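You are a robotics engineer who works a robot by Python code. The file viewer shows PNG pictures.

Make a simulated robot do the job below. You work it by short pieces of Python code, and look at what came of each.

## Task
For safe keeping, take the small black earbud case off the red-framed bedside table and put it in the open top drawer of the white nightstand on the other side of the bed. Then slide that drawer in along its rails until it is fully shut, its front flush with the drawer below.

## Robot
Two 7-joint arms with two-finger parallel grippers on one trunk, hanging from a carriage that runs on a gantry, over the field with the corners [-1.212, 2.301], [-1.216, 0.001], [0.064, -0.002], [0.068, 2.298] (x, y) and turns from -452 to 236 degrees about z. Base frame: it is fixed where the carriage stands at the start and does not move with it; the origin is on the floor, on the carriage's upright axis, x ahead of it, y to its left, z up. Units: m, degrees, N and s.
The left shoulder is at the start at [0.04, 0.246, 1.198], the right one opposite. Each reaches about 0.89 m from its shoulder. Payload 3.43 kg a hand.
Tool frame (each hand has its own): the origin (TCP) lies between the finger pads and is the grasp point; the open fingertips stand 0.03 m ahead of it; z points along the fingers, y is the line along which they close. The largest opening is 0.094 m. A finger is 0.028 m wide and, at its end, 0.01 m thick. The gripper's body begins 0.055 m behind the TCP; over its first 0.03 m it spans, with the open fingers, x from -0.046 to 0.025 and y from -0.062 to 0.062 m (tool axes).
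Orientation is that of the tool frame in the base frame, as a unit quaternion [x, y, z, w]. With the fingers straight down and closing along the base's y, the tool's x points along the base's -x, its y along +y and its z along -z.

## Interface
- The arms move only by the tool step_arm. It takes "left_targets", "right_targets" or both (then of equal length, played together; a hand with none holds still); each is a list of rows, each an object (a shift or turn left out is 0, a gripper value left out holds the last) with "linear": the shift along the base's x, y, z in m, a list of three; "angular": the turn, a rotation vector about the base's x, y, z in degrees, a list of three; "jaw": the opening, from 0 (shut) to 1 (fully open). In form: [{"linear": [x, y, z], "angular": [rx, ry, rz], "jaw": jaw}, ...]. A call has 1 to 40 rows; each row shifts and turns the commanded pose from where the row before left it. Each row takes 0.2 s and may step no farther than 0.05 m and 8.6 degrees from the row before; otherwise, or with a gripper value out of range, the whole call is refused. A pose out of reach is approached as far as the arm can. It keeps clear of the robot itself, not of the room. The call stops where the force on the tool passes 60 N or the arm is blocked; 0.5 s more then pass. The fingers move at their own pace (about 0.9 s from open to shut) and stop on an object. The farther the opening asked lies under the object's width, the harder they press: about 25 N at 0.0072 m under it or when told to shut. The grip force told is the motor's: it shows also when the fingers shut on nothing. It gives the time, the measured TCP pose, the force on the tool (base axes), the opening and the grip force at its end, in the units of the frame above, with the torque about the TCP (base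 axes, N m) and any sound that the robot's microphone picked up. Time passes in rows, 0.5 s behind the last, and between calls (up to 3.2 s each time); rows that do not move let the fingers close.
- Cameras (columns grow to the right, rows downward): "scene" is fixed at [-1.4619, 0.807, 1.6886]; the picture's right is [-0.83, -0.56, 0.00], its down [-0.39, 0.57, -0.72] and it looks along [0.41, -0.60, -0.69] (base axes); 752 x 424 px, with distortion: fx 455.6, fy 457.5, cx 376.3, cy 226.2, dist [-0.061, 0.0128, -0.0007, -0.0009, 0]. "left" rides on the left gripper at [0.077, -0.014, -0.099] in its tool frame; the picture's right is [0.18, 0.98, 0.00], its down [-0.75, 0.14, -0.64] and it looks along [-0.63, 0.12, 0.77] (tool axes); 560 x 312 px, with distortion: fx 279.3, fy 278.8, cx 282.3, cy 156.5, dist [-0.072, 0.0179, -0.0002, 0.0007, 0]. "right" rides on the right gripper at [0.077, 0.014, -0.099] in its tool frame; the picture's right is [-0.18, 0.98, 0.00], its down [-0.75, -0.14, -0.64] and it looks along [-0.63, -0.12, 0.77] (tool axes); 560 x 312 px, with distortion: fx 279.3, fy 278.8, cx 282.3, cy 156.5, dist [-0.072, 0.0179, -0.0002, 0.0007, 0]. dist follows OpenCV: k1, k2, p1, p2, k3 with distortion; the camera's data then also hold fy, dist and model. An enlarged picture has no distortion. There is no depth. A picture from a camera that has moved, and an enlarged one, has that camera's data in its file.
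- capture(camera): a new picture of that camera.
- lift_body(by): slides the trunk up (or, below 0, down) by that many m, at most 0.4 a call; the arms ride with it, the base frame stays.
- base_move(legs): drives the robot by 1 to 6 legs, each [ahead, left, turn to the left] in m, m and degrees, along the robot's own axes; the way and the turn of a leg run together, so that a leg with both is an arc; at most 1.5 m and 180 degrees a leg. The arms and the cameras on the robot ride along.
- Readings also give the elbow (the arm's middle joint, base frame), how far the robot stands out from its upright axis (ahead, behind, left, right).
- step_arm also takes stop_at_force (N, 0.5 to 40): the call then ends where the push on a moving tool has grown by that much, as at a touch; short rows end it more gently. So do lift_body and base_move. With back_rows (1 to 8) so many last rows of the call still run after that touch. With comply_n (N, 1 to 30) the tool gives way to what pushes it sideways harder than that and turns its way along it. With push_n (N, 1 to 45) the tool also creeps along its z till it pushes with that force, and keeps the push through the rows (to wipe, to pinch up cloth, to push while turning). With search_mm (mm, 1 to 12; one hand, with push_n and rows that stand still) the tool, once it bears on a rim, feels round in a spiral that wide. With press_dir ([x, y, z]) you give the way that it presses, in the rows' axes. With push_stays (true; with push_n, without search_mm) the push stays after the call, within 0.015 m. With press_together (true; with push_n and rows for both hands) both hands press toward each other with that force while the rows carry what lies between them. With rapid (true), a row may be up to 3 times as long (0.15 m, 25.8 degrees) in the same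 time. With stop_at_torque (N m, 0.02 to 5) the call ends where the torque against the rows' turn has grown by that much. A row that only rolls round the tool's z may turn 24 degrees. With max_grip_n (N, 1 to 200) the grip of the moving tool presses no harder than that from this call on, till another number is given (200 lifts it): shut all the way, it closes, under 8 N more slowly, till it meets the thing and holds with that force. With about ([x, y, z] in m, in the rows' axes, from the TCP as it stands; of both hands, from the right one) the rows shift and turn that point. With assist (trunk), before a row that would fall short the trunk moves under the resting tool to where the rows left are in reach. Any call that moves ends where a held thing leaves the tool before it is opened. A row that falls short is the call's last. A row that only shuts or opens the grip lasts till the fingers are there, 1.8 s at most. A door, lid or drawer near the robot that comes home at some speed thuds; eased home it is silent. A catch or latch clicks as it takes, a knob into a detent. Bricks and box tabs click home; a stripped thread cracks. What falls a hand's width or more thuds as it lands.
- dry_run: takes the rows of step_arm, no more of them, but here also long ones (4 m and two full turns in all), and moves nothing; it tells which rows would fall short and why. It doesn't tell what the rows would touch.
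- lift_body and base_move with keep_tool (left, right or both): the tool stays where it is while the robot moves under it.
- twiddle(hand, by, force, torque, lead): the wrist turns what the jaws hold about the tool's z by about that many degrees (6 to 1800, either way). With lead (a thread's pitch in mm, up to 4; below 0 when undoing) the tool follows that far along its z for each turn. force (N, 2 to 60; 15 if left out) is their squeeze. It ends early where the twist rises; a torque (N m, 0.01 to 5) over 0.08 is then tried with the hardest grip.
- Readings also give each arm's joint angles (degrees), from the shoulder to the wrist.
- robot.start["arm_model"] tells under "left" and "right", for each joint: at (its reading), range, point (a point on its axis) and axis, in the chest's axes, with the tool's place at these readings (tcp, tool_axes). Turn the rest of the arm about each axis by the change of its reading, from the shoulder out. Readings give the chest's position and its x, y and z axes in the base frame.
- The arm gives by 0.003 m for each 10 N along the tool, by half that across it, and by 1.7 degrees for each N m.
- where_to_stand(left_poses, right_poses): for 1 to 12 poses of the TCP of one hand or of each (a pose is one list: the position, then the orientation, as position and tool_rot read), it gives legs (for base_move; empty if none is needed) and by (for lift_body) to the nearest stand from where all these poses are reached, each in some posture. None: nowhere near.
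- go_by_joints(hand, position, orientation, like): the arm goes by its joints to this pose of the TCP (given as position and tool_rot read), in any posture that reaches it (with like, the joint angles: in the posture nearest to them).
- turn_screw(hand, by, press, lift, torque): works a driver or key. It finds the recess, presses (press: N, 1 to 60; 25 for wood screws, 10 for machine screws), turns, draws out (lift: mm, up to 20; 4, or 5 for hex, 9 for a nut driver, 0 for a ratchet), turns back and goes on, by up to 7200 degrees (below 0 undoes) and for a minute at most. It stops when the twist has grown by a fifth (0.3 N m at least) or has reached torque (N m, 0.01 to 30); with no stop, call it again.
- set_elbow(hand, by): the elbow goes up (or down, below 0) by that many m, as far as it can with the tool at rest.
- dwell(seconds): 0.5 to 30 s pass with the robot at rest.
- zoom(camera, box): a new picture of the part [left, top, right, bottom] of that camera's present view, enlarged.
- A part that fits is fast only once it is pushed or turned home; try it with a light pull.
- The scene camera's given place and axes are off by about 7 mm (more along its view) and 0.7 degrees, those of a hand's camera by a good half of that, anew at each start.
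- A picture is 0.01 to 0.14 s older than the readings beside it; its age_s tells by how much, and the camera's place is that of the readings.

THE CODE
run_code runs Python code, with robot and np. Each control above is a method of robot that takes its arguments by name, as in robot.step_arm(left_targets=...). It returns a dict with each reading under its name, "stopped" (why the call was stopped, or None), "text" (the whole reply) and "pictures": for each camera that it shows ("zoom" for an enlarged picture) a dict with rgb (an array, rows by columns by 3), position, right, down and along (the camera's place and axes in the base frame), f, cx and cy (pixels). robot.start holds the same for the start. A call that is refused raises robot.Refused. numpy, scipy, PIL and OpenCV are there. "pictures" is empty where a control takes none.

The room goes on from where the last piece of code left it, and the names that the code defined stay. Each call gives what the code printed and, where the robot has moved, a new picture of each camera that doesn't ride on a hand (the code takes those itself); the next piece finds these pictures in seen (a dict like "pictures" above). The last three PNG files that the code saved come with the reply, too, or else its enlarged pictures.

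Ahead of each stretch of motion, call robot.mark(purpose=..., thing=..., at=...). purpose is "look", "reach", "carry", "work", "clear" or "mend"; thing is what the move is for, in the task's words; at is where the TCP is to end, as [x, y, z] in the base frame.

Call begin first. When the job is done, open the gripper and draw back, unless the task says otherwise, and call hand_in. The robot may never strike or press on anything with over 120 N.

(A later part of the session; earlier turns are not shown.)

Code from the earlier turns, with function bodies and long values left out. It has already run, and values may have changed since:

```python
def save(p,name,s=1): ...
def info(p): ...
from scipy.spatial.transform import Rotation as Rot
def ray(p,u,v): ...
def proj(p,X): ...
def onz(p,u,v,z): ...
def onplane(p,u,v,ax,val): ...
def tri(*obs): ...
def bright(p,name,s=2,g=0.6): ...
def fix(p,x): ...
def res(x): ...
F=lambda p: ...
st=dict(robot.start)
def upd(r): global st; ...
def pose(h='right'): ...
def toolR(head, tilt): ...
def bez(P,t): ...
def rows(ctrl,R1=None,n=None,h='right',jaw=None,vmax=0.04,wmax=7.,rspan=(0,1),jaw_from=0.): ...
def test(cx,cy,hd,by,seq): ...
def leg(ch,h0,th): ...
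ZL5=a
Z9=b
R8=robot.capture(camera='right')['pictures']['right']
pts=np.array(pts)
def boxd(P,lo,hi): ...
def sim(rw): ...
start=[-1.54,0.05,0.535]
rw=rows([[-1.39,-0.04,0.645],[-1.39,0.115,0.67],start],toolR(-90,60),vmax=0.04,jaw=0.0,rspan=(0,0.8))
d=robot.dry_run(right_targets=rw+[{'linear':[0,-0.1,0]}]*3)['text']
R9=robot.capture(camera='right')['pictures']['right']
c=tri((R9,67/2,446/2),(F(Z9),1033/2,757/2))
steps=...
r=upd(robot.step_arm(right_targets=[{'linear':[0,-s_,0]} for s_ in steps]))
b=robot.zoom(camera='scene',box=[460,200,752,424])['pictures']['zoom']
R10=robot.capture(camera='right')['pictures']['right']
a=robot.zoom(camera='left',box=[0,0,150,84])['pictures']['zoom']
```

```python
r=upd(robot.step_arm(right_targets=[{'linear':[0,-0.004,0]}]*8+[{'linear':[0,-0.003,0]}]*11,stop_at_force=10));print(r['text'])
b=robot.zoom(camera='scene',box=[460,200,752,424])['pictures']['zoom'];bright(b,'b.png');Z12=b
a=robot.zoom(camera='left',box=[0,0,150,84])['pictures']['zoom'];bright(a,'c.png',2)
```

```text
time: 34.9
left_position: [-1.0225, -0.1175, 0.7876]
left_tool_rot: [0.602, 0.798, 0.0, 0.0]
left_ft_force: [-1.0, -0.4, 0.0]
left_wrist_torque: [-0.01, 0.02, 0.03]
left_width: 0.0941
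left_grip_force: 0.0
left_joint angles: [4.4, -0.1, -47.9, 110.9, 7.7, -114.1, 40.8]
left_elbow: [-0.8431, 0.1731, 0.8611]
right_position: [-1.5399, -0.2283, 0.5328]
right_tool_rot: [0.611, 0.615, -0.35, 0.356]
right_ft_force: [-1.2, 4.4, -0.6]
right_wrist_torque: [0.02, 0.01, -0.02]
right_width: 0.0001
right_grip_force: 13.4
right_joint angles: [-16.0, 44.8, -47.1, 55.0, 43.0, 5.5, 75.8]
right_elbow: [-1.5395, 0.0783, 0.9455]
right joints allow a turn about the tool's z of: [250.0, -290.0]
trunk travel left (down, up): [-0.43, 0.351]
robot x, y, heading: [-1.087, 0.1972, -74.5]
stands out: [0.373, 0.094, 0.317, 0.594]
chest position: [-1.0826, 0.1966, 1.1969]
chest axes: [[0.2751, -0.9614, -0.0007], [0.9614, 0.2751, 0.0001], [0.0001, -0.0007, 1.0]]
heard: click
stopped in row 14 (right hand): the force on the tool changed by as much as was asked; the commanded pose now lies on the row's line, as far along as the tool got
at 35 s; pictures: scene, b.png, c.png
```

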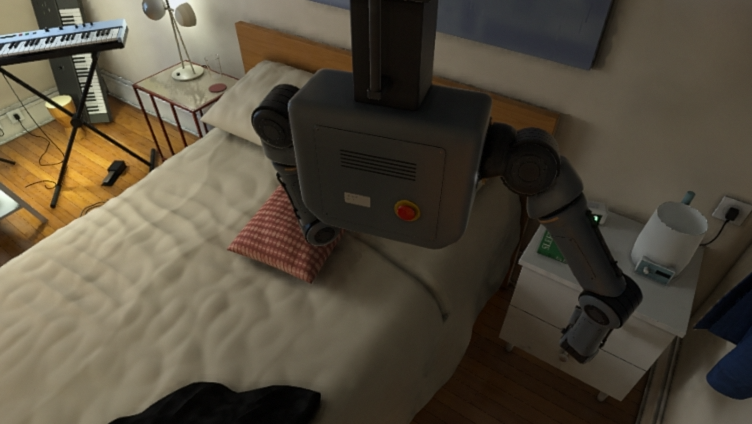

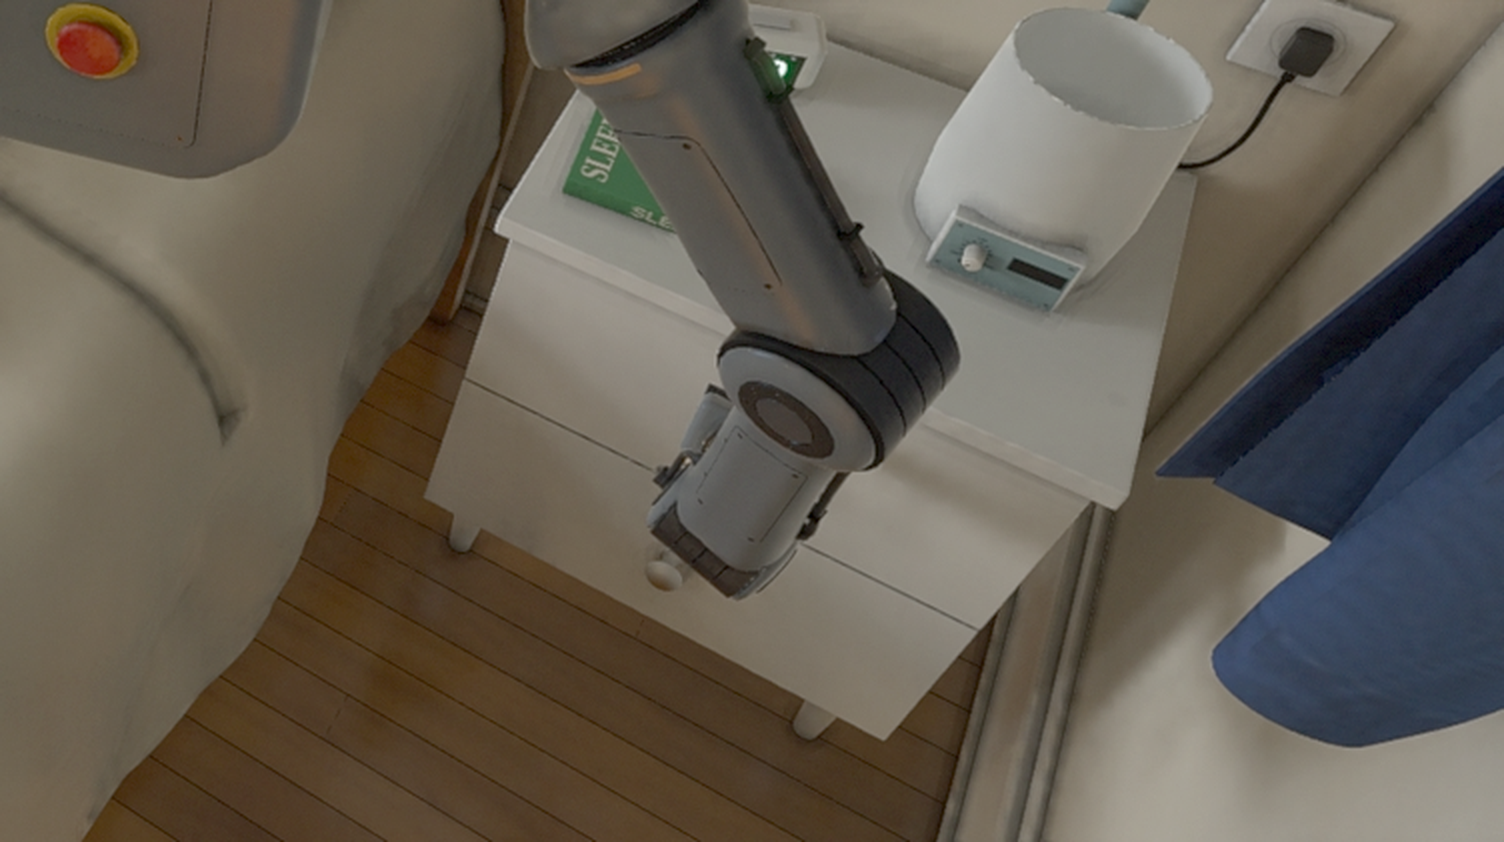

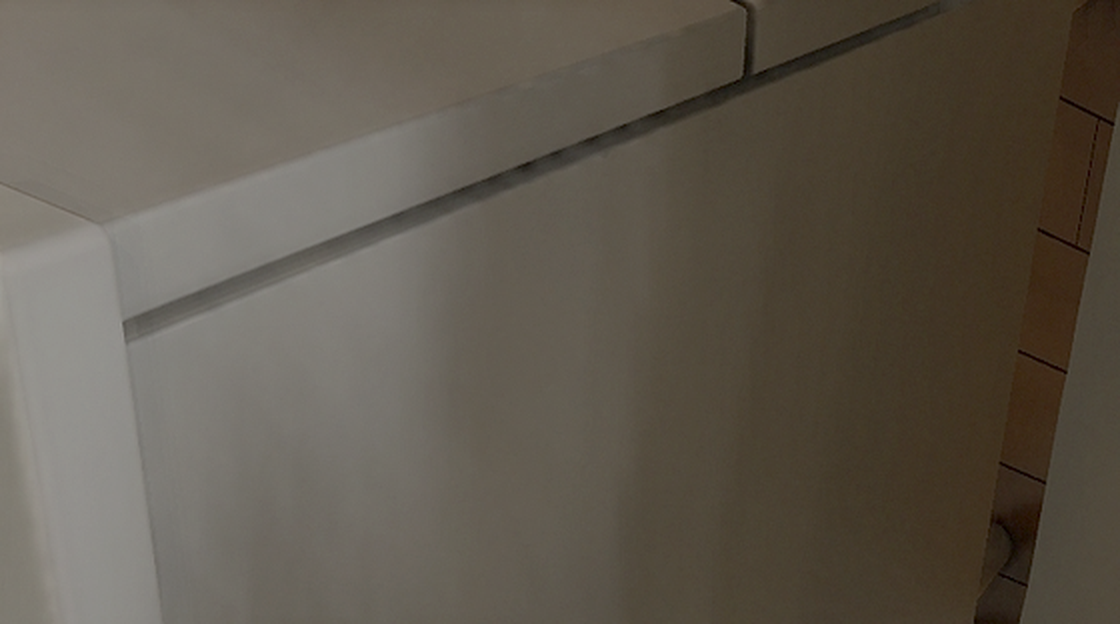

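```python
end=[-1.46,-0.08,0.575]
robot.mark(purpose='clear',thing='top drawer of the white nightstand',at=end)
rw=rows([[-1.54,-0.15,0.54],end],None,vmax=0.035,jaw=1.0,jaw_from=0.2)
r=upd(robot.step_arm(right_targets=rw));print(r['text'])
b=robot.zoom(camera='scene',box=[460,170,752,424])['pictures']['zoom'];bright(b,'b.png')
a=robot.zoom(camera='left',box=[0,0,150,84])['pictures']['zoom'];bright(a,'c.png',2)
a=robot.zoom(camera='scene',box=[110,0,270,150])['pictures']['zoom'];save(a,'a.png')
```

```text
time: 36.6
left_position: [-1.0222, -0.1181, 0.7877]
left_tool_rot: [0.602, 0.798, 0.0, 0.0]
left_ft_force: [-0.6, -0.1, 0.2]
left_wrist_torque: [0.02, 0.02, 0.02]
left_width: 0.0941
left_grip_force: 0.0
left_joint angles: [4.3, -0.1, -47.9, 110.9, 7.7, -114.1, 40.8]
left_elbow: [-0.8431, 0.1731, 0.8611]
right_position: [-1.4608, -0.0803, 0.5757]
right_tool_rot: [0.611, 0.616, -0.349, 0.355]
right_ft_force: [1.0, 0.1, -0.8]
right_wrist_torque: [0.0, -0.02, 0.0]
right_width: 0.0939
right_grip_force: 0.0
right_joint angles: [-34.5, 46.1, -51.1, 80.8, 62.0, -3.1, 62.1]
right_elbow: [-1.5621, 0.1503, 0.9782]
right joints allow a turn about the tool's z of: [170.0, -240.0]
trunk travel left (down, up): [-0.43, 0.351]
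robot x, y, heading: [-1.087, 0.1972, -74.5]
stands out: [0.374, 0.158, 0.317, 0.554]
chest position: [-1.0824, 0.1962, 1.197]
chest axes: [[0.2751, -0.9614, -0.0002], [0.9614, 0.2751, 0.0002], [-0.0001, -0.0002, 1.0]]
at 37 s; pictures: scene, b.png, c.png, a.png
```

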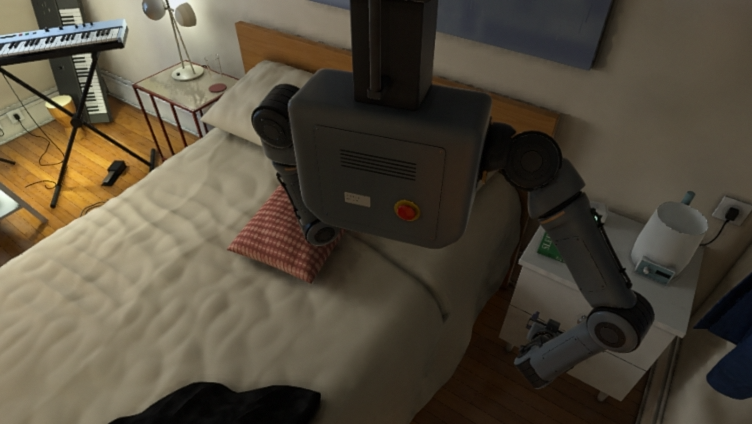

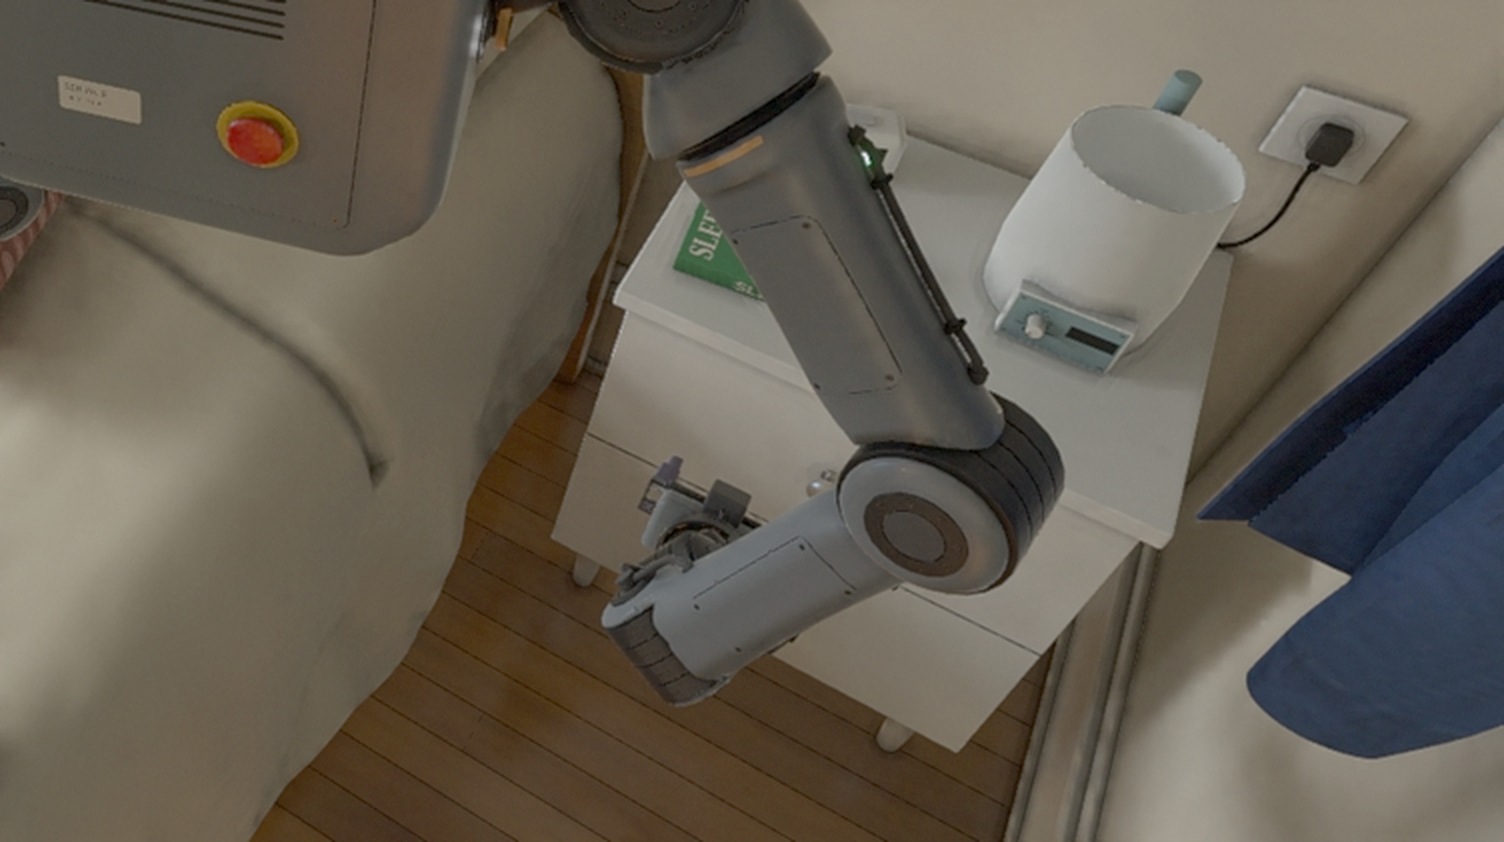

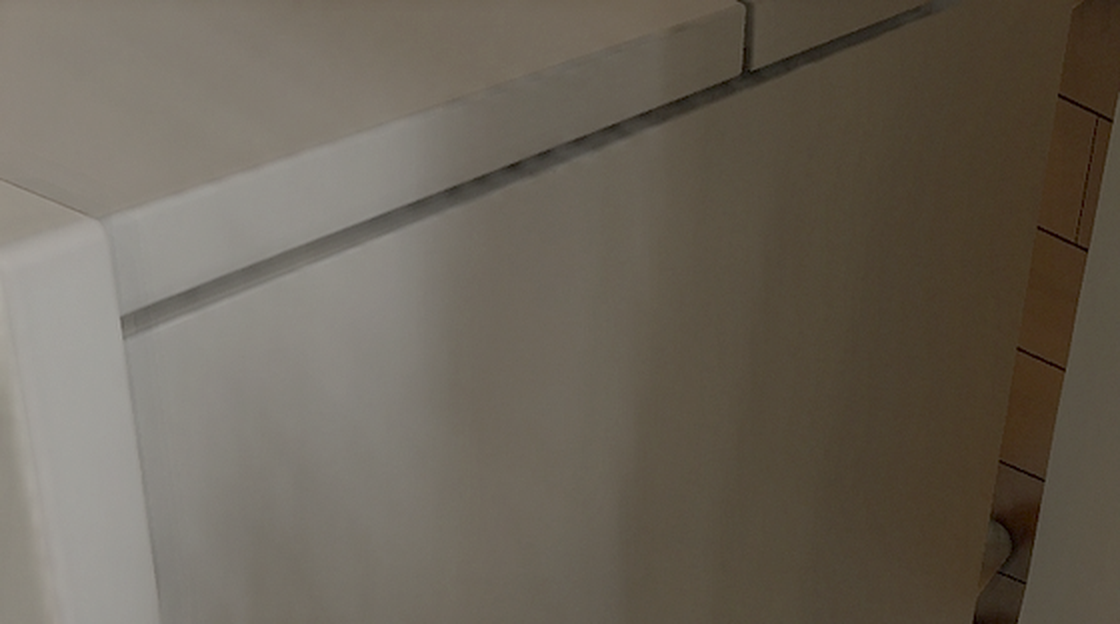

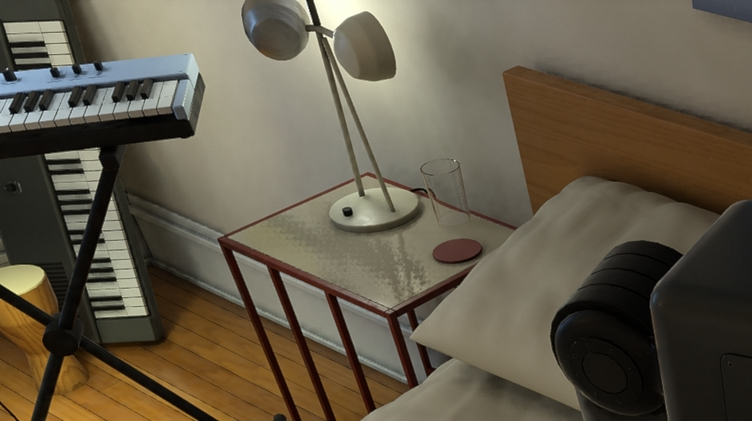

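Request:
hand_in()

```text
Handed in.
```

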